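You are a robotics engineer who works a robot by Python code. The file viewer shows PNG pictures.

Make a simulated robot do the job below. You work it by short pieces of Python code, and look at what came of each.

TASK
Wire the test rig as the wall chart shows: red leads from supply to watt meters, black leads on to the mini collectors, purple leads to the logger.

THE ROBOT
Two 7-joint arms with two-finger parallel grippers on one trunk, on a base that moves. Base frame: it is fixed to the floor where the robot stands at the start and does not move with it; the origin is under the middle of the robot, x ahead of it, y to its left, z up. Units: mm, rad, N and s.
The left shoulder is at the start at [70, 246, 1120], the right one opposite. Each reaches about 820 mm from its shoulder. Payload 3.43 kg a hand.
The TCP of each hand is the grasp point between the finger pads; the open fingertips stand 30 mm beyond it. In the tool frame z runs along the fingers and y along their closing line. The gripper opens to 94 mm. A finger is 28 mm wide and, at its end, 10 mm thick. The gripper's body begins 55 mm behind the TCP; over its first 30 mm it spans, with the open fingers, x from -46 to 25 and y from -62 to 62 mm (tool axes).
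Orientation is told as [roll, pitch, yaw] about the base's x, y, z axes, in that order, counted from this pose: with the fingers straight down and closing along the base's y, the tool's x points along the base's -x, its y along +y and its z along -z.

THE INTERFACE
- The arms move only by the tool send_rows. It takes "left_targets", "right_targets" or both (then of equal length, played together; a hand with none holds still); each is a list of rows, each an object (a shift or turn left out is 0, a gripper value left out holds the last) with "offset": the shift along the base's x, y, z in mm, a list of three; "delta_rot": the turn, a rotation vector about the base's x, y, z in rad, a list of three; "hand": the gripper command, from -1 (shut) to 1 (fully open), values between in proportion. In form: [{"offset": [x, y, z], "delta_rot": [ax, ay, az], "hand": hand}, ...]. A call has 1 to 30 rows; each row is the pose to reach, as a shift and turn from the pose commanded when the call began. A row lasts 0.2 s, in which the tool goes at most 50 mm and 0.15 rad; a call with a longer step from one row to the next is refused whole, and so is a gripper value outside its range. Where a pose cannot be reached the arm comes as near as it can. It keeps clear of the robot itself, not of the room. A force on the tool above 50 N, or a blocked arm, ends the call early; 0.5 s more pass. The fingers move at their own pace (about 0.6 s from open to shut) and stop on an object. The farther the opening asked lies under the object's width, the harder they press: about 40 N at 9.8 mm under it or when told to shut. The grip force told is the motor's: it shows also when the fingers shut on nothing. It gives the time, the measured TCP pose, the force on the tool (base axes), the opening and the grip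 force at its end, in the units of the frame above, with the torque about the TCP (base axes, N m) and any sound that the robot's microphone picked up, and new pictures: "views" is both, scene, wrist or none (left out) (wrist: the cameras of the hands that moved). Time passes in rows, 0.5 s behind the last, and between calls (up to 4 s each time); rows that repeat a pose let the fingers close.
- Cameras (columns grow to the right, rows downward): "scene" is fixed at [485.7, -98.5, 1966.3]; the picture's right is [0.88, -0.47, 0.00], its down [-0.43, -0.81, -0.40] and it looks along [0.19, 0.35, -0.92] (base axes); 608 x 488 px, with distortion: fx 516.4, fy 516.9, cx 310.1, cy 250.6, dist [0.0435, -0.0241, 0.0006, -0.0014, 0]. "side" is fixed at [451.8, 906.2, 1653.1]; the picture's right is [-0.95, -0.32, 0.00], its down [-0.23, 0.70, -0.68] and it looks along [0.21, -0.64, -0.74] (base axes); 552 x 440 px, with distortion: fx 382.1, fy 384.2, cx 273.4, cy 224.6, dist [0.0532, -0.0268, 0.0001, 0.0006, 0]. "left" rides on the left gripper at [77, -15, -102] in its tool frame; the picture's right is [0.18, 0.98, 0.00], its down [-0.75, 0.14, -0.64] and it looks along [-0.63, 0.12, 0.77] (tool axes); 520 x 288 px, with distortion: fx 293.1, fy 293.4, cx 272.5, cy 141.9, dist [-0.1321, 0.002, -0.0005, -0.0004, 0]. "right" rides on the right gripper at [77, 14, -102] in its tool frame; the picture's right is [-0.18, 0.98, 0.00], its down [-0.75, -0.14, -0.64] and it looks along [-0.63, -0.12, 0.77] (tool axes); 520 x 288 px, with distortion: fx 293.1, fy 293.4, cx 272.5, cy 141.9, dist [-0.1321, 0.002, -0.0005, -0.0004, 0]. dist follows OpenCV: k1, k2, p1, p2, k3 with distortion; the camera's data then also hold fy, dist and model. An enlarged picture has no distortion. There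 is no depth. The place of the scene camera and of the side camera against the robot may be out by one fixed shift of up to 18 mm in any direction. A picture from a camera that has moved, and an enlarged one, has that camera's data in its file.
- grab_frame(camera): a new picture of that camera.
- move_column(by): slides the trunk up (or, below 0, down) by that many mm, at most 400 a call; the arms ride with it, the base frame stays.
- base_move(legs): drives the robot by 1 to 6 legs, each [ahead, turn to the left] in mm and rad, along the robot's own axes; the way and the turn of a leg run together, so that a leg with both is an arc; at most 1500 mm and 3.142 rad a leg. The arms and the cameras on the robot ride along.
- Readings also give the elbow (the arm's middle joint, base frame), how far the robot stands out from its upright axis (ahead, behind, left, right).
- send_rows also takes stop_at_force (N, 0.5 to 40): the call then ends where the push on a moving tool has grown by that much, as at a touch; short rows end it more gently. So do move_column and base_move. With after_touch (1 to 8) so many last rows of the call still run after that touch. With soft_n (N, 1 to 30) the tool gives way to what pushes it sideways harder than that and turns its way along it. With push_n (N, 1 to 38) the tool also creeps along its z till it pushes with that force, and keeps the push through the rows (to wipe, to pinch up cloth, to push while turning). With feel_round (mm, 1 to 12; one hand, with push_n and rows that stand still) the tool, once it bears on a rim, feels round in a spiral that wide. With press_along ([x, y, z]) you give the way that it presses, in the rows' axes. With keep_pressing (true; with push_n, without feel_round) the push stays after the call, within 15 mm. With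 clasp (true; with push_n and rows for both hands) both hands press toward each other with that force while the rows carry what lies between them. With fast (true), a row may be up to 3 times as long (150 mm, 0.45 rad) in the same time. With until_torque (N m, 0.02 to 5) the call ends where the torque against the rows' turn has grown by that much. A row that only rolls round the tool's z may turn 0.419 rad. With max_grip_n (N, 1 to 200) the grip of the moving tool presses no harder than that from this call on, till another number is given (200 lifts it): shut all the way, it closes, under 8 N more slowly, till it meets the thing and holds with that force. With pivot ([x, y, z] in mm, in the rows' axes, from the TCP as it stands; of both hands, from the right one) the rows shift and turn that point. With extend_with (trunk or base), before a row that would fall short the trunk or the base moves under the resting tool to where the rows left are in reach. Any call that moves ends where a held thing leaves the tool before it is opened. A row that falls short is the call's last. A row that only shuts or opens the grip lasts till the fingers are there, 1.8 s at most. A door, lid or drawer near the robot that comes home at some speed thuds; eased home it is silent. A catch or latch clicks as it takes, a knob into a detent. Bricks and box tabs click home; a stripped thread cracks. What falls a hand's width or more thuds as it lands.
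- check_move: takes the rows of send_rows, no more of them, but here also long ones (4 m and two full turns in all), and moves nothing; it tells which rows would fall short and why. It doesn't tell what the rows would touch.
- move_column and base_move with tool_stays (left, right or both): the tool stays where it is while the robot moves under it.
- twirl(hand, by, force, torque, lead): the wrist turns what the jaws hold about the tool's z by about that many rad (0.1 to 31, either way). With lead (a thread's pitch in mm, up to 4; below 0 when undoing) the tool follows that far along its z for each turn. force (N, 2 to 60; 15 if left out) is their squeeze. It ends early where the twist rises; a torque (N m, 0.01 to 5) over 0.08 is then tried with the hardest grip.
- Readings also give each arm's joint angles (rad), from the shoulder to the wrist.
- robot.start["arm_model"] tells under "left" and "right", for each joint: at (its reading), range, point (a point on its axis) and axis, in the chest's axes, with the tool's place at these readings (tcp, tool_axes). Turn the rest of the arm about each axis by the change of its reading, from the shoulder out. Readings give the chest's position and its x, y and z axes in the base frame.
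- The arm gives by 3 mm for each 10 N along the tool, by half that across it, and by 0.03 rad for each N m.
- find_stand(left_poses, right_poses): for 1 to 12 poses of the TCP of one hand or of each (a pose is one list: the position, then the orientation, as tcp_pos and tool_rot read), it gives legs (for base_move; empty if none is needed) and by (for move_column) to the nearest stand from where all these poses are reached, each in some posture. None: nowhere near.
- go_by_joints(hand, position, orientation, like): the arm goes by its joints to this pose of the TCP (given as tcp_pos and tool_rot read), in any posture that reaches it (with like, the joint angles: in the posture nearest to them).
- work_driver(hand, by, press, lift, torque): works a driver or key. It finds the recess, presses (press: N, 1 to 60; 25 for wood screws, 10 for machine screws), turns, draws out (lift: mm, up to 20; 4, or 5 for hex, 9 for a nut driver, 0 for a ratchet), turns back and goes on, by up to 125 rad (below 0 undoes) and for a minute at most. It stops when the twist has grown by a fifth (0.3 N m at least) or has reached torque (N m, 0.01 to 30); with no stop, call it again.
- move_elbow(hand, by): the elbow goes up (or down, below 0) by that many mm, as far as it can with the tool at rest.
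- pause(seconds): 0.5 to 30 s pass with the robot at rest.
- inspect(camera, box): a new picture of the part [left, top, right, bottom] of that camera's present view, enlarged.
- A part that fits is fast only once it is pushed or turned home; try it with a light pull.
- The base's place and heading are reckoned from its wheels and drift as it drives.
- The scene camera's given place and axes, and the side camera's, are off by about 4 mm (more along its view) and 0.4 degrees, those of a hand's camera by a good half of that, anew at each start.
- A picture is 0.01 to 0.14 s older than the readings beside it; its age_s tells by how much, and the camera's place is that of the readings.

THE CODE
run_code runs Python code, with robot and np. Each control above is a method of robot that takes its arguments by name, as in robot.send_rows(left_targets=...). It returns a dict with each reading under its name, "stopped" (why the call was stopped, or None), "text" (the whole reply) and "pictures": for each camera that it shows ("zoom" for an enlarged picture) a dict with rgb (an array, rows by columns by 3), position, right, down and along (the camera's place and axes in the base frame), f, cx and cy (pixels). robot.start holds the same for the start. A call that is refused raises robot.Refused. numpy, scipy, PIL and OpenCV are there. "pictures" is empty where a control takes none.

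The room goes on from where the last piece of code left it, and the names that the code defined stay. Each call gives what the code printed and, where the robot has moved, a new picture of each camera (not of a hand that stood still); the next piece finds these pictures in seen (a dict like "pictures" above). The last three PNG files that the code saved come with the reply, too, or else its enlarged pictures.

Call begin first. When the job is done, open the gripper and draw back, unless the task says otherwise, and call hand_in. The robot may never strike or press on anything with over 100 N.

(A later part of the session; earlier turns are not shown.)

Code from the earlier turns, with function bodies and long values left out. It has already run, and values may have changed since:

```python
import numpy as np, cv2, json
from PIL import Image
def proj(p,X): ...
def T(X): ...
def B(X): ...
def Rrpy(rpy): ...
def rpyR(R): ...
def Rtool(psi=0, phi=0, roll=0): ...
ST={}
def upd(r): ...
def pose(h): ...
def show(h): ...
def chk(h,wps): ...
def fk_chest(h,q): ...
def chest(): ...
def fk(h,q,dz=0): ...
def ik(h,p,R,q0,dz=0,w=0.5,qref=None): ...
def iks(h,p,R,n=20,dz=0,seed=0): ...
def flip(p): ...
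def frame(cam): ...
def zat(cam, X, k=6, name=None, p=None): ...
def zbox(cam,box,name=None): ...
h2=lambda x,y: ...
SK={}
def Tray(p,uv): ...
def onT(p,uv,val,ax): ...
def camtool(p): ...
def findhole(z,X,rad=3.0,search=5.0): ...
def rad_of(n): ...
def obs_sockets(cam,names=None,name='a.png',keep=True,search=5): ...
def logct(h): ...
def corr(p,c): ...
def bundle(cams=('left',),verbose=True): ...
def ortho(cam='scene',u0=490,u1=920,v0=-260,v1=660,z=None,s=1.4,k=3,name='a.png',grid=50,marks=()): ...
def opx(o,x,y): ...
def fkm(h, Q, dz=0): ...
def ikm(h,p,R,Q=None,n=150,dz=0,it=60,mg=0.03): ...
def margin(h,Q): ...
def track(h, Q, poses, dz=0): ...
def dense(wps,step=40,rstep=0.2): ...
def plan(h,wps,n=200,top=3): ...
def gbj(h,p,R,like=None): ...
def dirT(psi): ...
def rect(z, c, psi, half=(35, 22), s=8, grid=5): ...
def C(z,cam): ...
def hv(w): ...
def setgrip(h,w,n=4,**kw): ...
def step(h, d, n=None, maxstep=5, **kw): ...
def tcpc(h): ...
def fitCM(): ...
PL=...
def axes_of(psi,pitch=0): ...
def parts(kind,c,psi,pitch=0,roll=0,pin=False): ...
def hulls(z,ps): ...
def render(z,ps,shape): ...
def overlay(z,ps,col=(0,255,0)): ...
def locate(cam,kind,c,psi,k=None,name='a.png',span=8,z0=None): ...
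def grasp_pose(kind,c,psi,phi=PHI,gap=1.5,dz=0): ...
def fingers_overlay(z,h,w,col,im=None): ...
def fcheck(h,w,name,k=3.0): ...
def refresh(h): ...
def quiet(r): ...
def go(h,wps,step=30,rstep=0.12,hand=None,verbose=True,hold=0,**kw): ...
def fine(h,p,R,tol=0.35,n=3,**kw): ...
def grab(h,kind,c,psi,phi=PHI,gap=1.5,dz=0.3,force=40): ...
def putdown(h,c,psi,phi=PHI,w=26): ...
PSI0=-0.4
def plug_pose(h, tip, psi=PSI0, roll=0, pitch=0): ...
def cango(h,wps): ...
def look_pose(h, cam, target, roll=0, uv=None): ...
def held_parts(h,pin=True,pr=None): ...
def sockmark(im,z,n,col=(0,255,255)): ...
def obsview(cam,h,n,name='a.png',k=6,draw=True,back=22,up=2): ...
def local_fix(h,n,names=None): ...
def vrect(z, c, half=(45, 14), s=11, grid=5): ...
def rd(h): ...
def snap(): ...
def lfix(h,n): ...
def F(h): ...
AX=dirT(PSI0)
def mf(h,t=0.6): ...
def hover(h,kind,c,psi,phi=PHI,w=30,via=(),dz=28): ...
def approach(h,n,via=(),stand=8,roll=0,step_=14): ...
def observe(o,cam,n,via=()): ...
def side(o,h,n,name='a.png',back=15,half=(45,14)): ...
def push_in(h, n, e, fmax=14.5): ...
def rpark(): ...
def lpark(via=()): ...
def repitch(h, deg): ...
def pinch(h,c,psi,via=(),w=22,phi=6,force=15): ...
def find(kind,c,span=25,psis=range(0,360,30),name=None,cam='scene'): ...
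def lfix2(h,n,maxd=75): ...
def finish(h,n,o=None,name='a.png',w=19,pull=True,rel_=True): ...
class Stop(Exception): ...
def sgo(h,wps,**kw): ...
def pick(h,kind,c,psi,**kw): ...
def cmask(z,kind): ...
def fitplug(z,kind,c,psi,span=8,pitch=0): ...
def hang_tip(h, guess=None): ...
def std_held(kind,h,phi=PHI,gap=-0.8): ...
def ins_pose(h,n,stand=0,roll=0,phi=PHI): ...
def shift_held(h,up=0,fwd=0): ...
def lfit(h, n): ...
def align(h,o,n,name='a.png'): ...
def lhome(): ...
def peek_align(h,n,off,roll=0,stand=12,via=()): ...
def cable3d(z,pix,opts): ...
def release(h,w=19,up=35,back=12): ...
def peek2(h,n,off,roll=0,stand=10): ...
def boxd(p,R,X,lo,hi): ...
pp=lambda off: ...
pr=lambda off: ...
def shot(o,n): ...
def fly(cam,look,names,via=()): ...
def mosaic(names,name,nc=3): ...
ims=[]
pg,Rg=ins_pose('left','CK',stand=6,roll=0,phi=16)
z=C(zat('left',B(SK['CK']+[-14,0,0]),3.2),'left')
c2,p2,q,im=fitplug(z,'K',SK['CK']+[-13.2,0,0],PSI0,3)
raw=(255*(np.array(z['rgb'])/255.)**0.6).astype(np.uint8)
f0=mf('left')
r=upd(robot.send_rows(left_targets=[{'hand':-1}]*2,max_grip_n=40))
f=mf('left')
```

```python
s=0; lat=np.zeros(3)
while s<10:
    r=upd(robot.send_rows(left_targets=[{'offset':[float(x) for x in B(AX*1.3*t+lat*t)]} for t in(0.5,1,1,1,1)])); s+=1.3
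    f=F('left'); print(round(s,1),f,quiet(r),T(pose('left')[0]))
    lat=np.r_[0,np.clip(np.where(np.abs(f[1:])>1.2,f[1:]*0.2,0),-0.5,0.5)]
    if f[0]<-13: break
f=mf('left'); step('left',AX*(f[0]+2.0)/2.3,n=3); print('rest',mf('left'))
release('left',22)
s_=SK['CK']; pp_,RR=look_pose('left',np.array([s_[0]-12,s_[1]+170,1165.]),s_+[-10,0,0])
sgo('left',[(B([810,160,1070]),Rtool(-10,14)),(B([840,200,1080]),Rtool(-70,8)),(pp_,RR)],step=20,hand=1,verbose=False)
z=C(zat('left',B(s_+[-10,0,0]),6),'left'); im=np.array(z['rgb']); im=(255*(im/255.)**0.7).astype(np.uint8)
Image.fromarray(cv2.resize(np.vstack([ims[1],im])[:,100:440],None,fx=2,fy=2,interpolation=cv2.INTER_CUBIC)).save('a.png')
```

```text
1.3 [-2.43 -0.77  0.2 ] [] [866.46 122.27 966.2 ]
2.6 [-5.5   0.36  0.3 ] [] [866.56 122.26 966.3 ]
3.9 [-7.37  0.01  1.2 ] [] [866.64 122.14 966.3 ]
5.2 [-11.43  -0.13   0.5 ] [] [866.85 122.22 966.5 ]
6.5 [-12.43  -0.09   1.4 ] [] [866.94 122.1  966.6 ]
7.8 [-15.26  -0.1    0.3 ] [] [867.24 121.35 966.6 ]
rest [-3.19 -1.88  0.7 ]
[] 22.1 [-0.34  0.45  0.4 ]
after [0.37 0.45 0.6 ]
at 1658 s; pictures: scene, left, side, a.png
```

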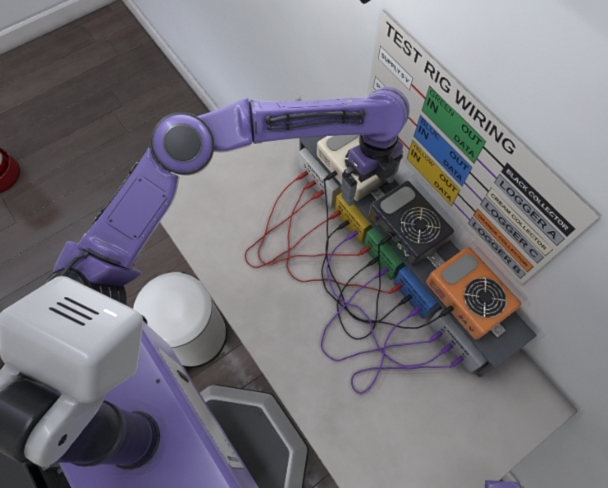

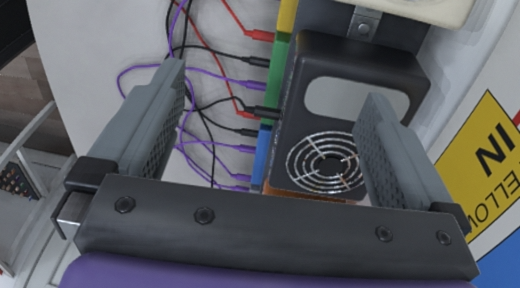

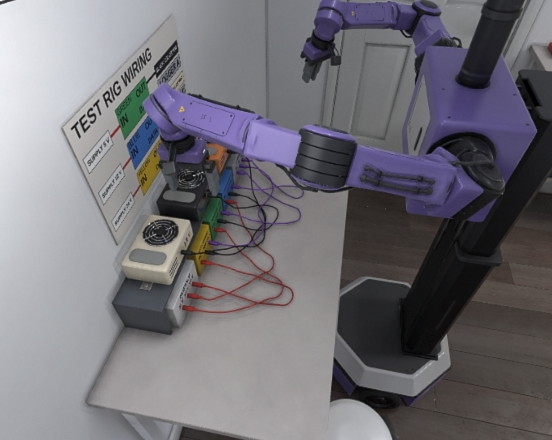

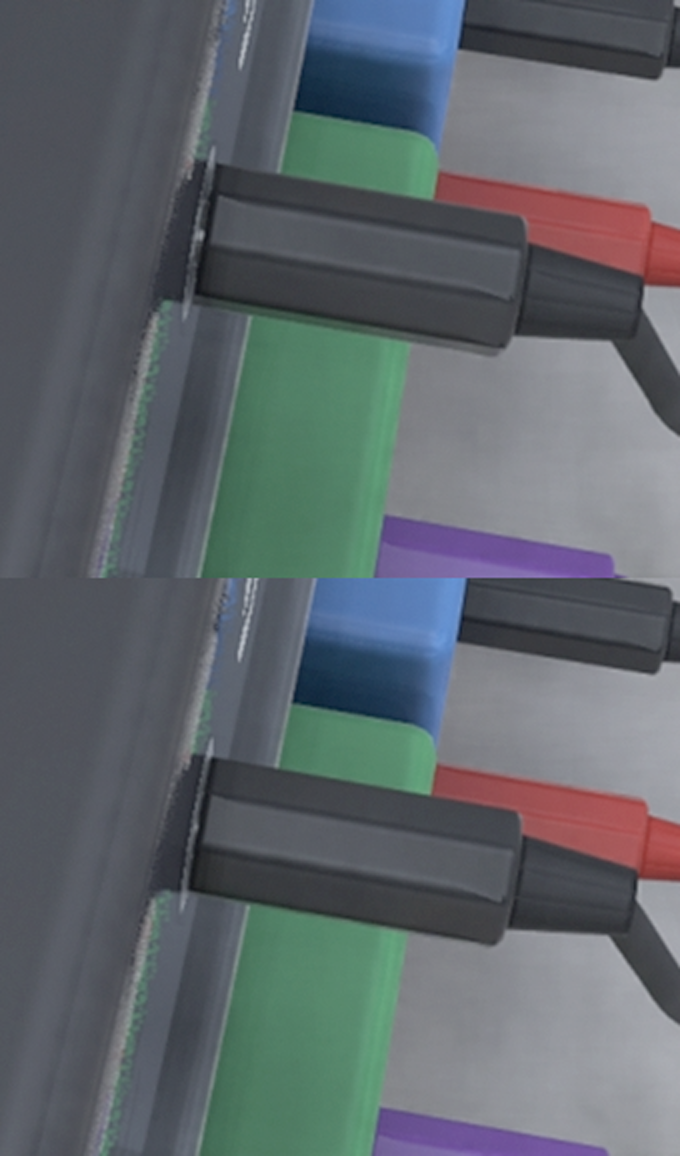

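```python
pp_,RR=look_pose('left',np.array([520,150,1150.]),np.array([790,120,850.])); print(T(pp_),np.degrees(rpyR(RR)))
sgo('left',[(B([780,200,1090]),Rtool(-50,10)),(pp_,RR)],step=25,verbose=False)
a=zat('left',B([790,190,850]),2.6); b=zat('left',B([780,40,850]),2.6)
g_=lambda z: cv2.resize((255*(np.array(z['rgb'])/255.)**0.75).astype(np.uint8),None,fx=1.7,fy=1.7,interpolation=cv2.INTER_CUBIC)
Image.fromarray(np.vstack([g_(a),g_(b)])).save('a.png')
```

```text
[ 611.15  143.   1059.91] [-3.71 -8.49 -1.21]
at 1662 s; pictures: scene, left, side, a.png
```

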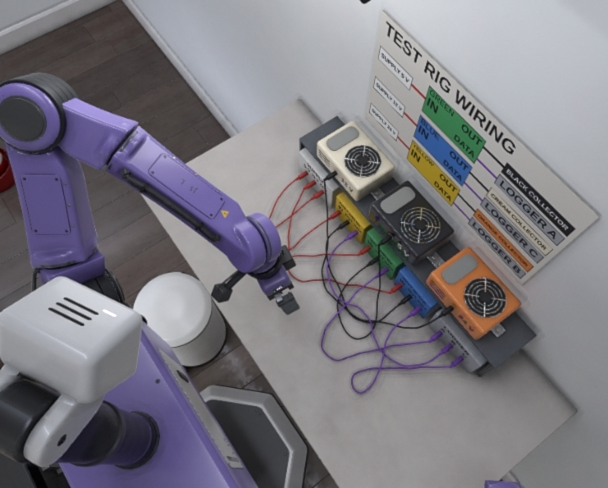

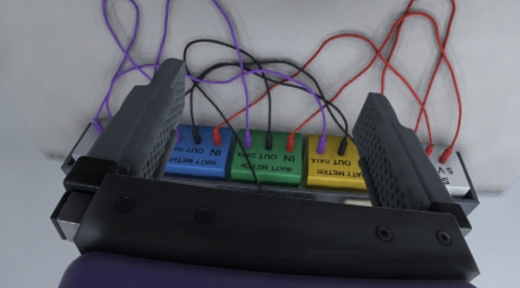

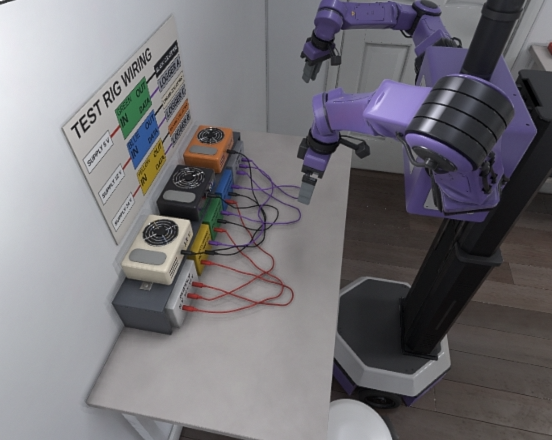

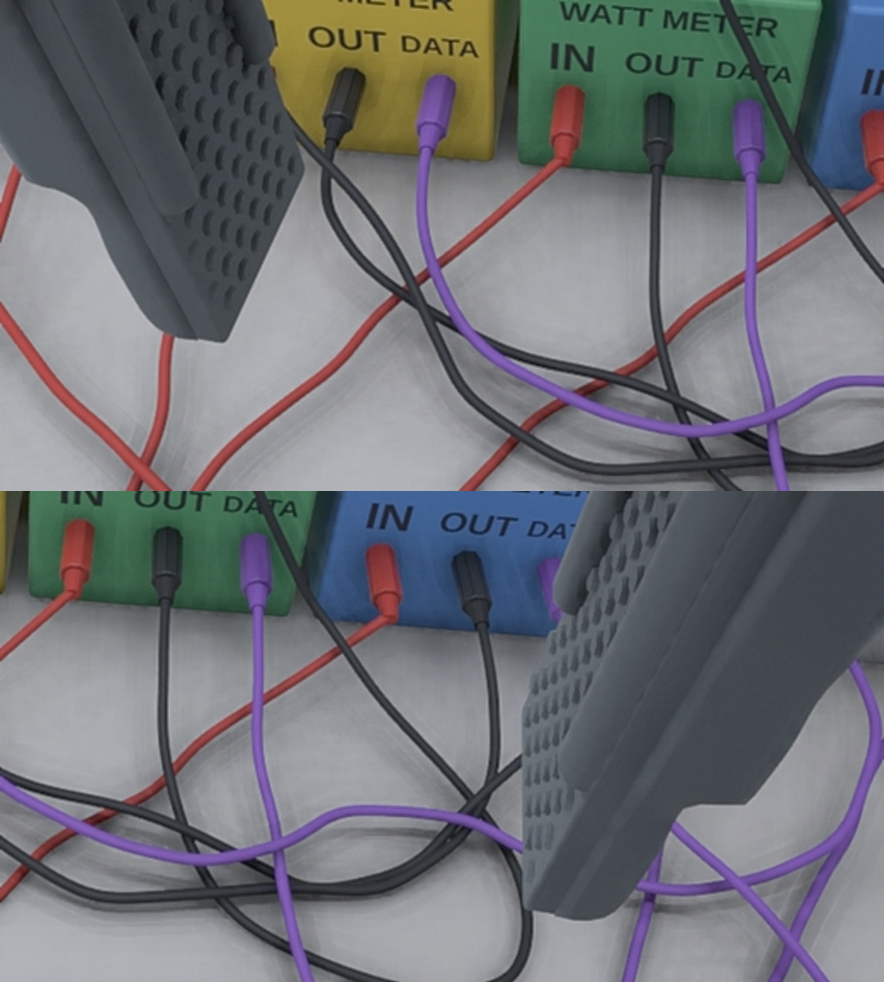

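```python
out=[]
for cam in ([560,60,990],[740,260,1080]):
    pp_,RR=look_pose('left',np.array(cam,float),np.array([765,45,820.])); print(T(pp_),T(pp_+RR[:,2]*30),np.degrees(rpyR(RR)))
    if T(pp_+RR[:,2]*30)[2]<880: continue
    try: sgo('left',[(pp_+[0,0,50],RR),(pp_,RR)],step=25,verbose=False)
    except Stop as ex: print(ex); continue
    out.append(g_(zat('left',B([765,45,820]),2.4)))
    step('left',[0,0,60],n=3)
Image.fromarray(np.vstack(out)).save('a.png')
```

```text
[663.29  55.56 913.94] [671.64  52.79 885.26] [ -3.29 -16.73   0.85]
[753.2  173.41 986.18] [751.42 170.09 956.42] [ -3.82  -6.11 -78.22]
at 1670 s; pictures: scene, left, side, a.png
```

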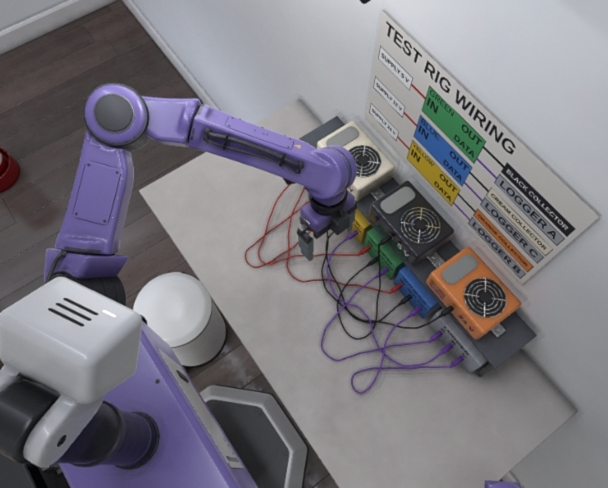

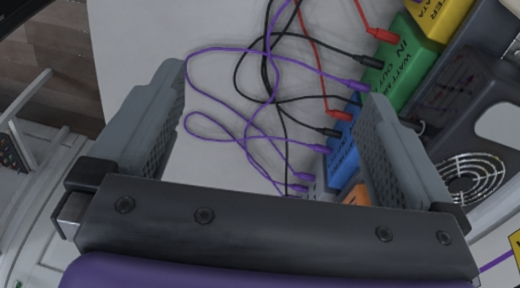

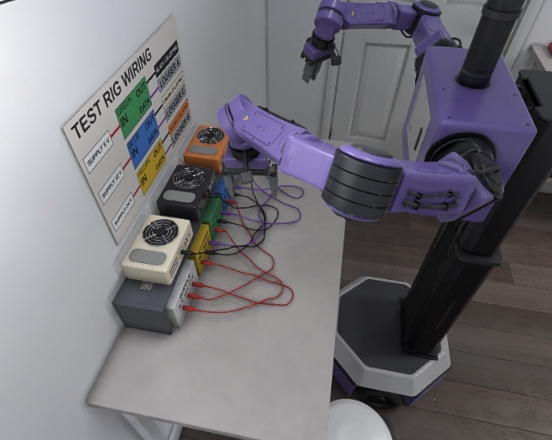

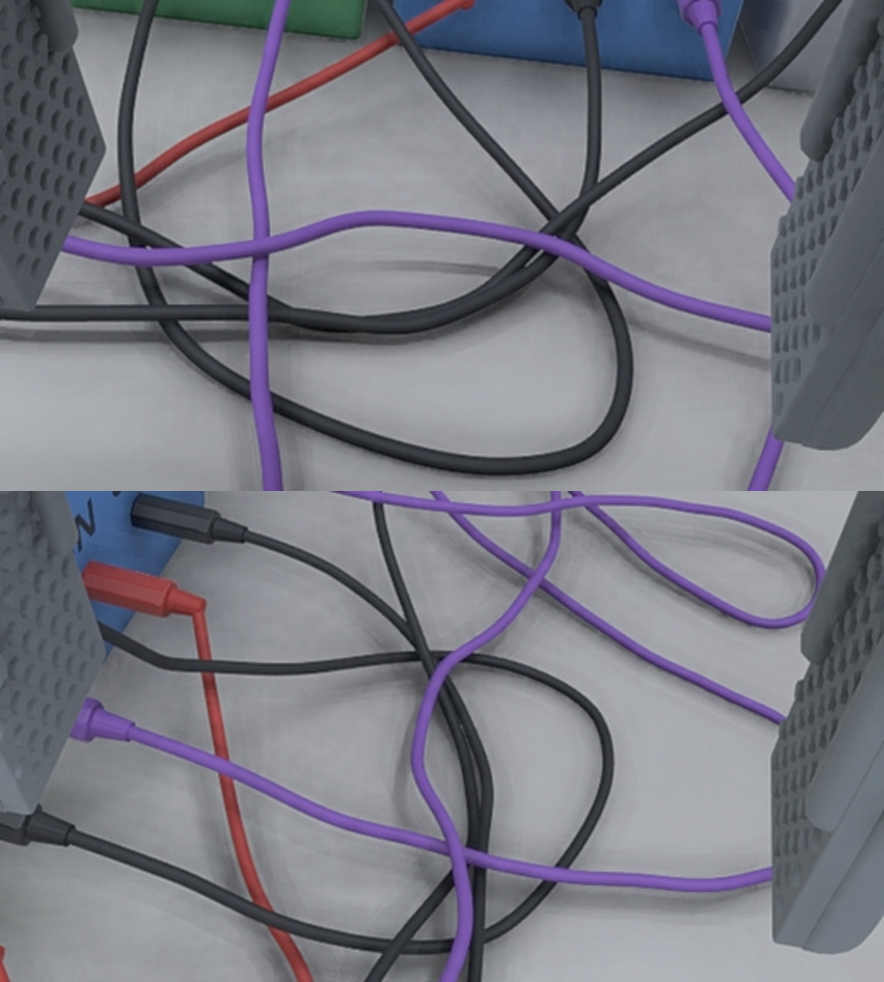

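```python
pp_,RR=look_pose('left',np.array([740,220,1050.]),np.array([750,65,815.]))
sgo('left',[(pp_,RR)],step=20,verbose=False)
Image.fromarray(g_(zat('left',B([748,65,815]),5))).save('a.png')
sgo('left',[(B([720,250,1060]),Rtool(-55,16)),(B([700,420,1060]),Rtool(-25,16))],verbose=False); lpark()
sgo('right',[(B([640,-450,1080]),Rtool(-45,18))],hand=1)
show('left')
```

```text
right uvz [ 640.74 -449.52 1079.12] rpy [ -0.02 -18.18 -44.93] F [-0.58 -0.53 -0.6 ] M [ 0.01 -0.02  0.03] w 93.5 gf 0.1 q [ 2.28  1.82  1.17  2.24  0.52  2.24 -2.78] stop None
left uvz [ 621.61  620.08 1059.6 ] rpy [  0.17 -15.93 -20.05] F [-0.61 -0.72 -0.1 ] M [0.   0.01 0.  ] w 93.4 gf 0.0 q [ 2.54  2.    1.09  1.72 -0.91 -2.28  0.27] stop None
at 1678 s; pictures: scene, right, left, side, a.png
```

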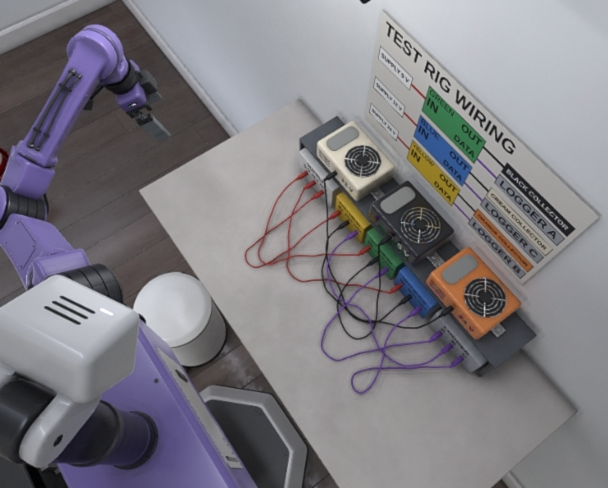

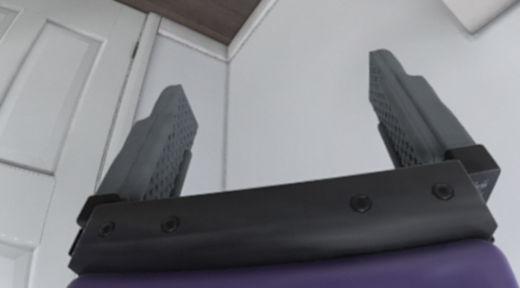

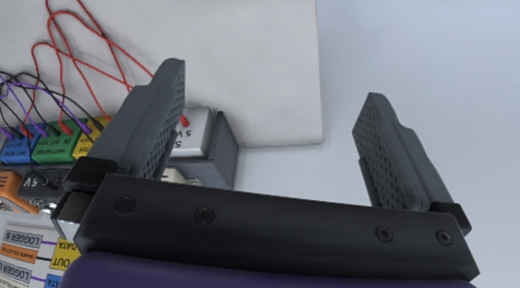

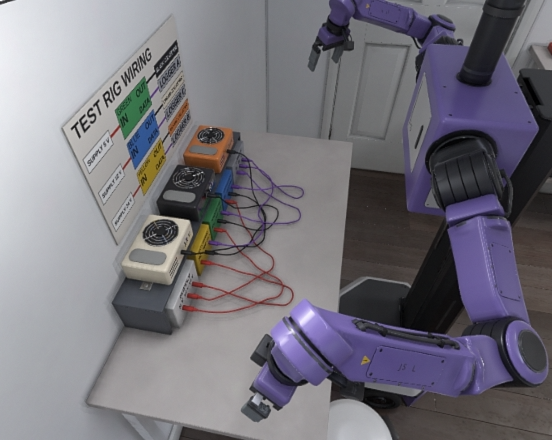

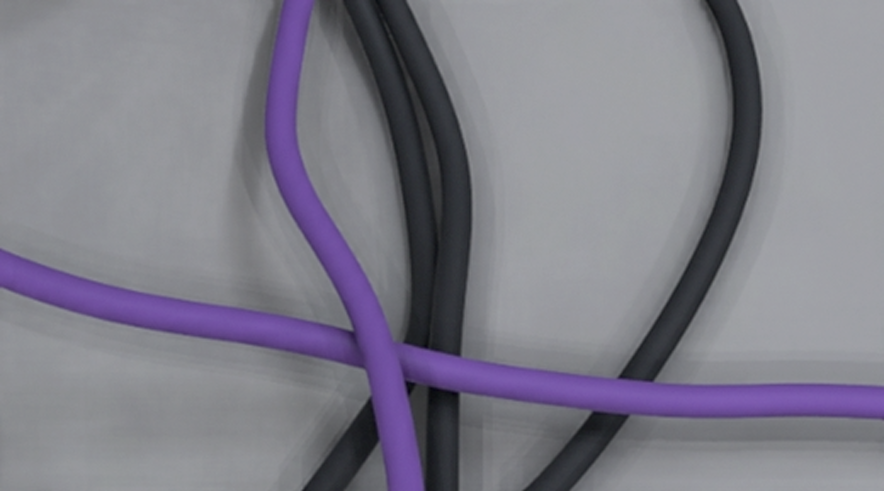

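Request:
hand_in()

```text
Handed in.
```

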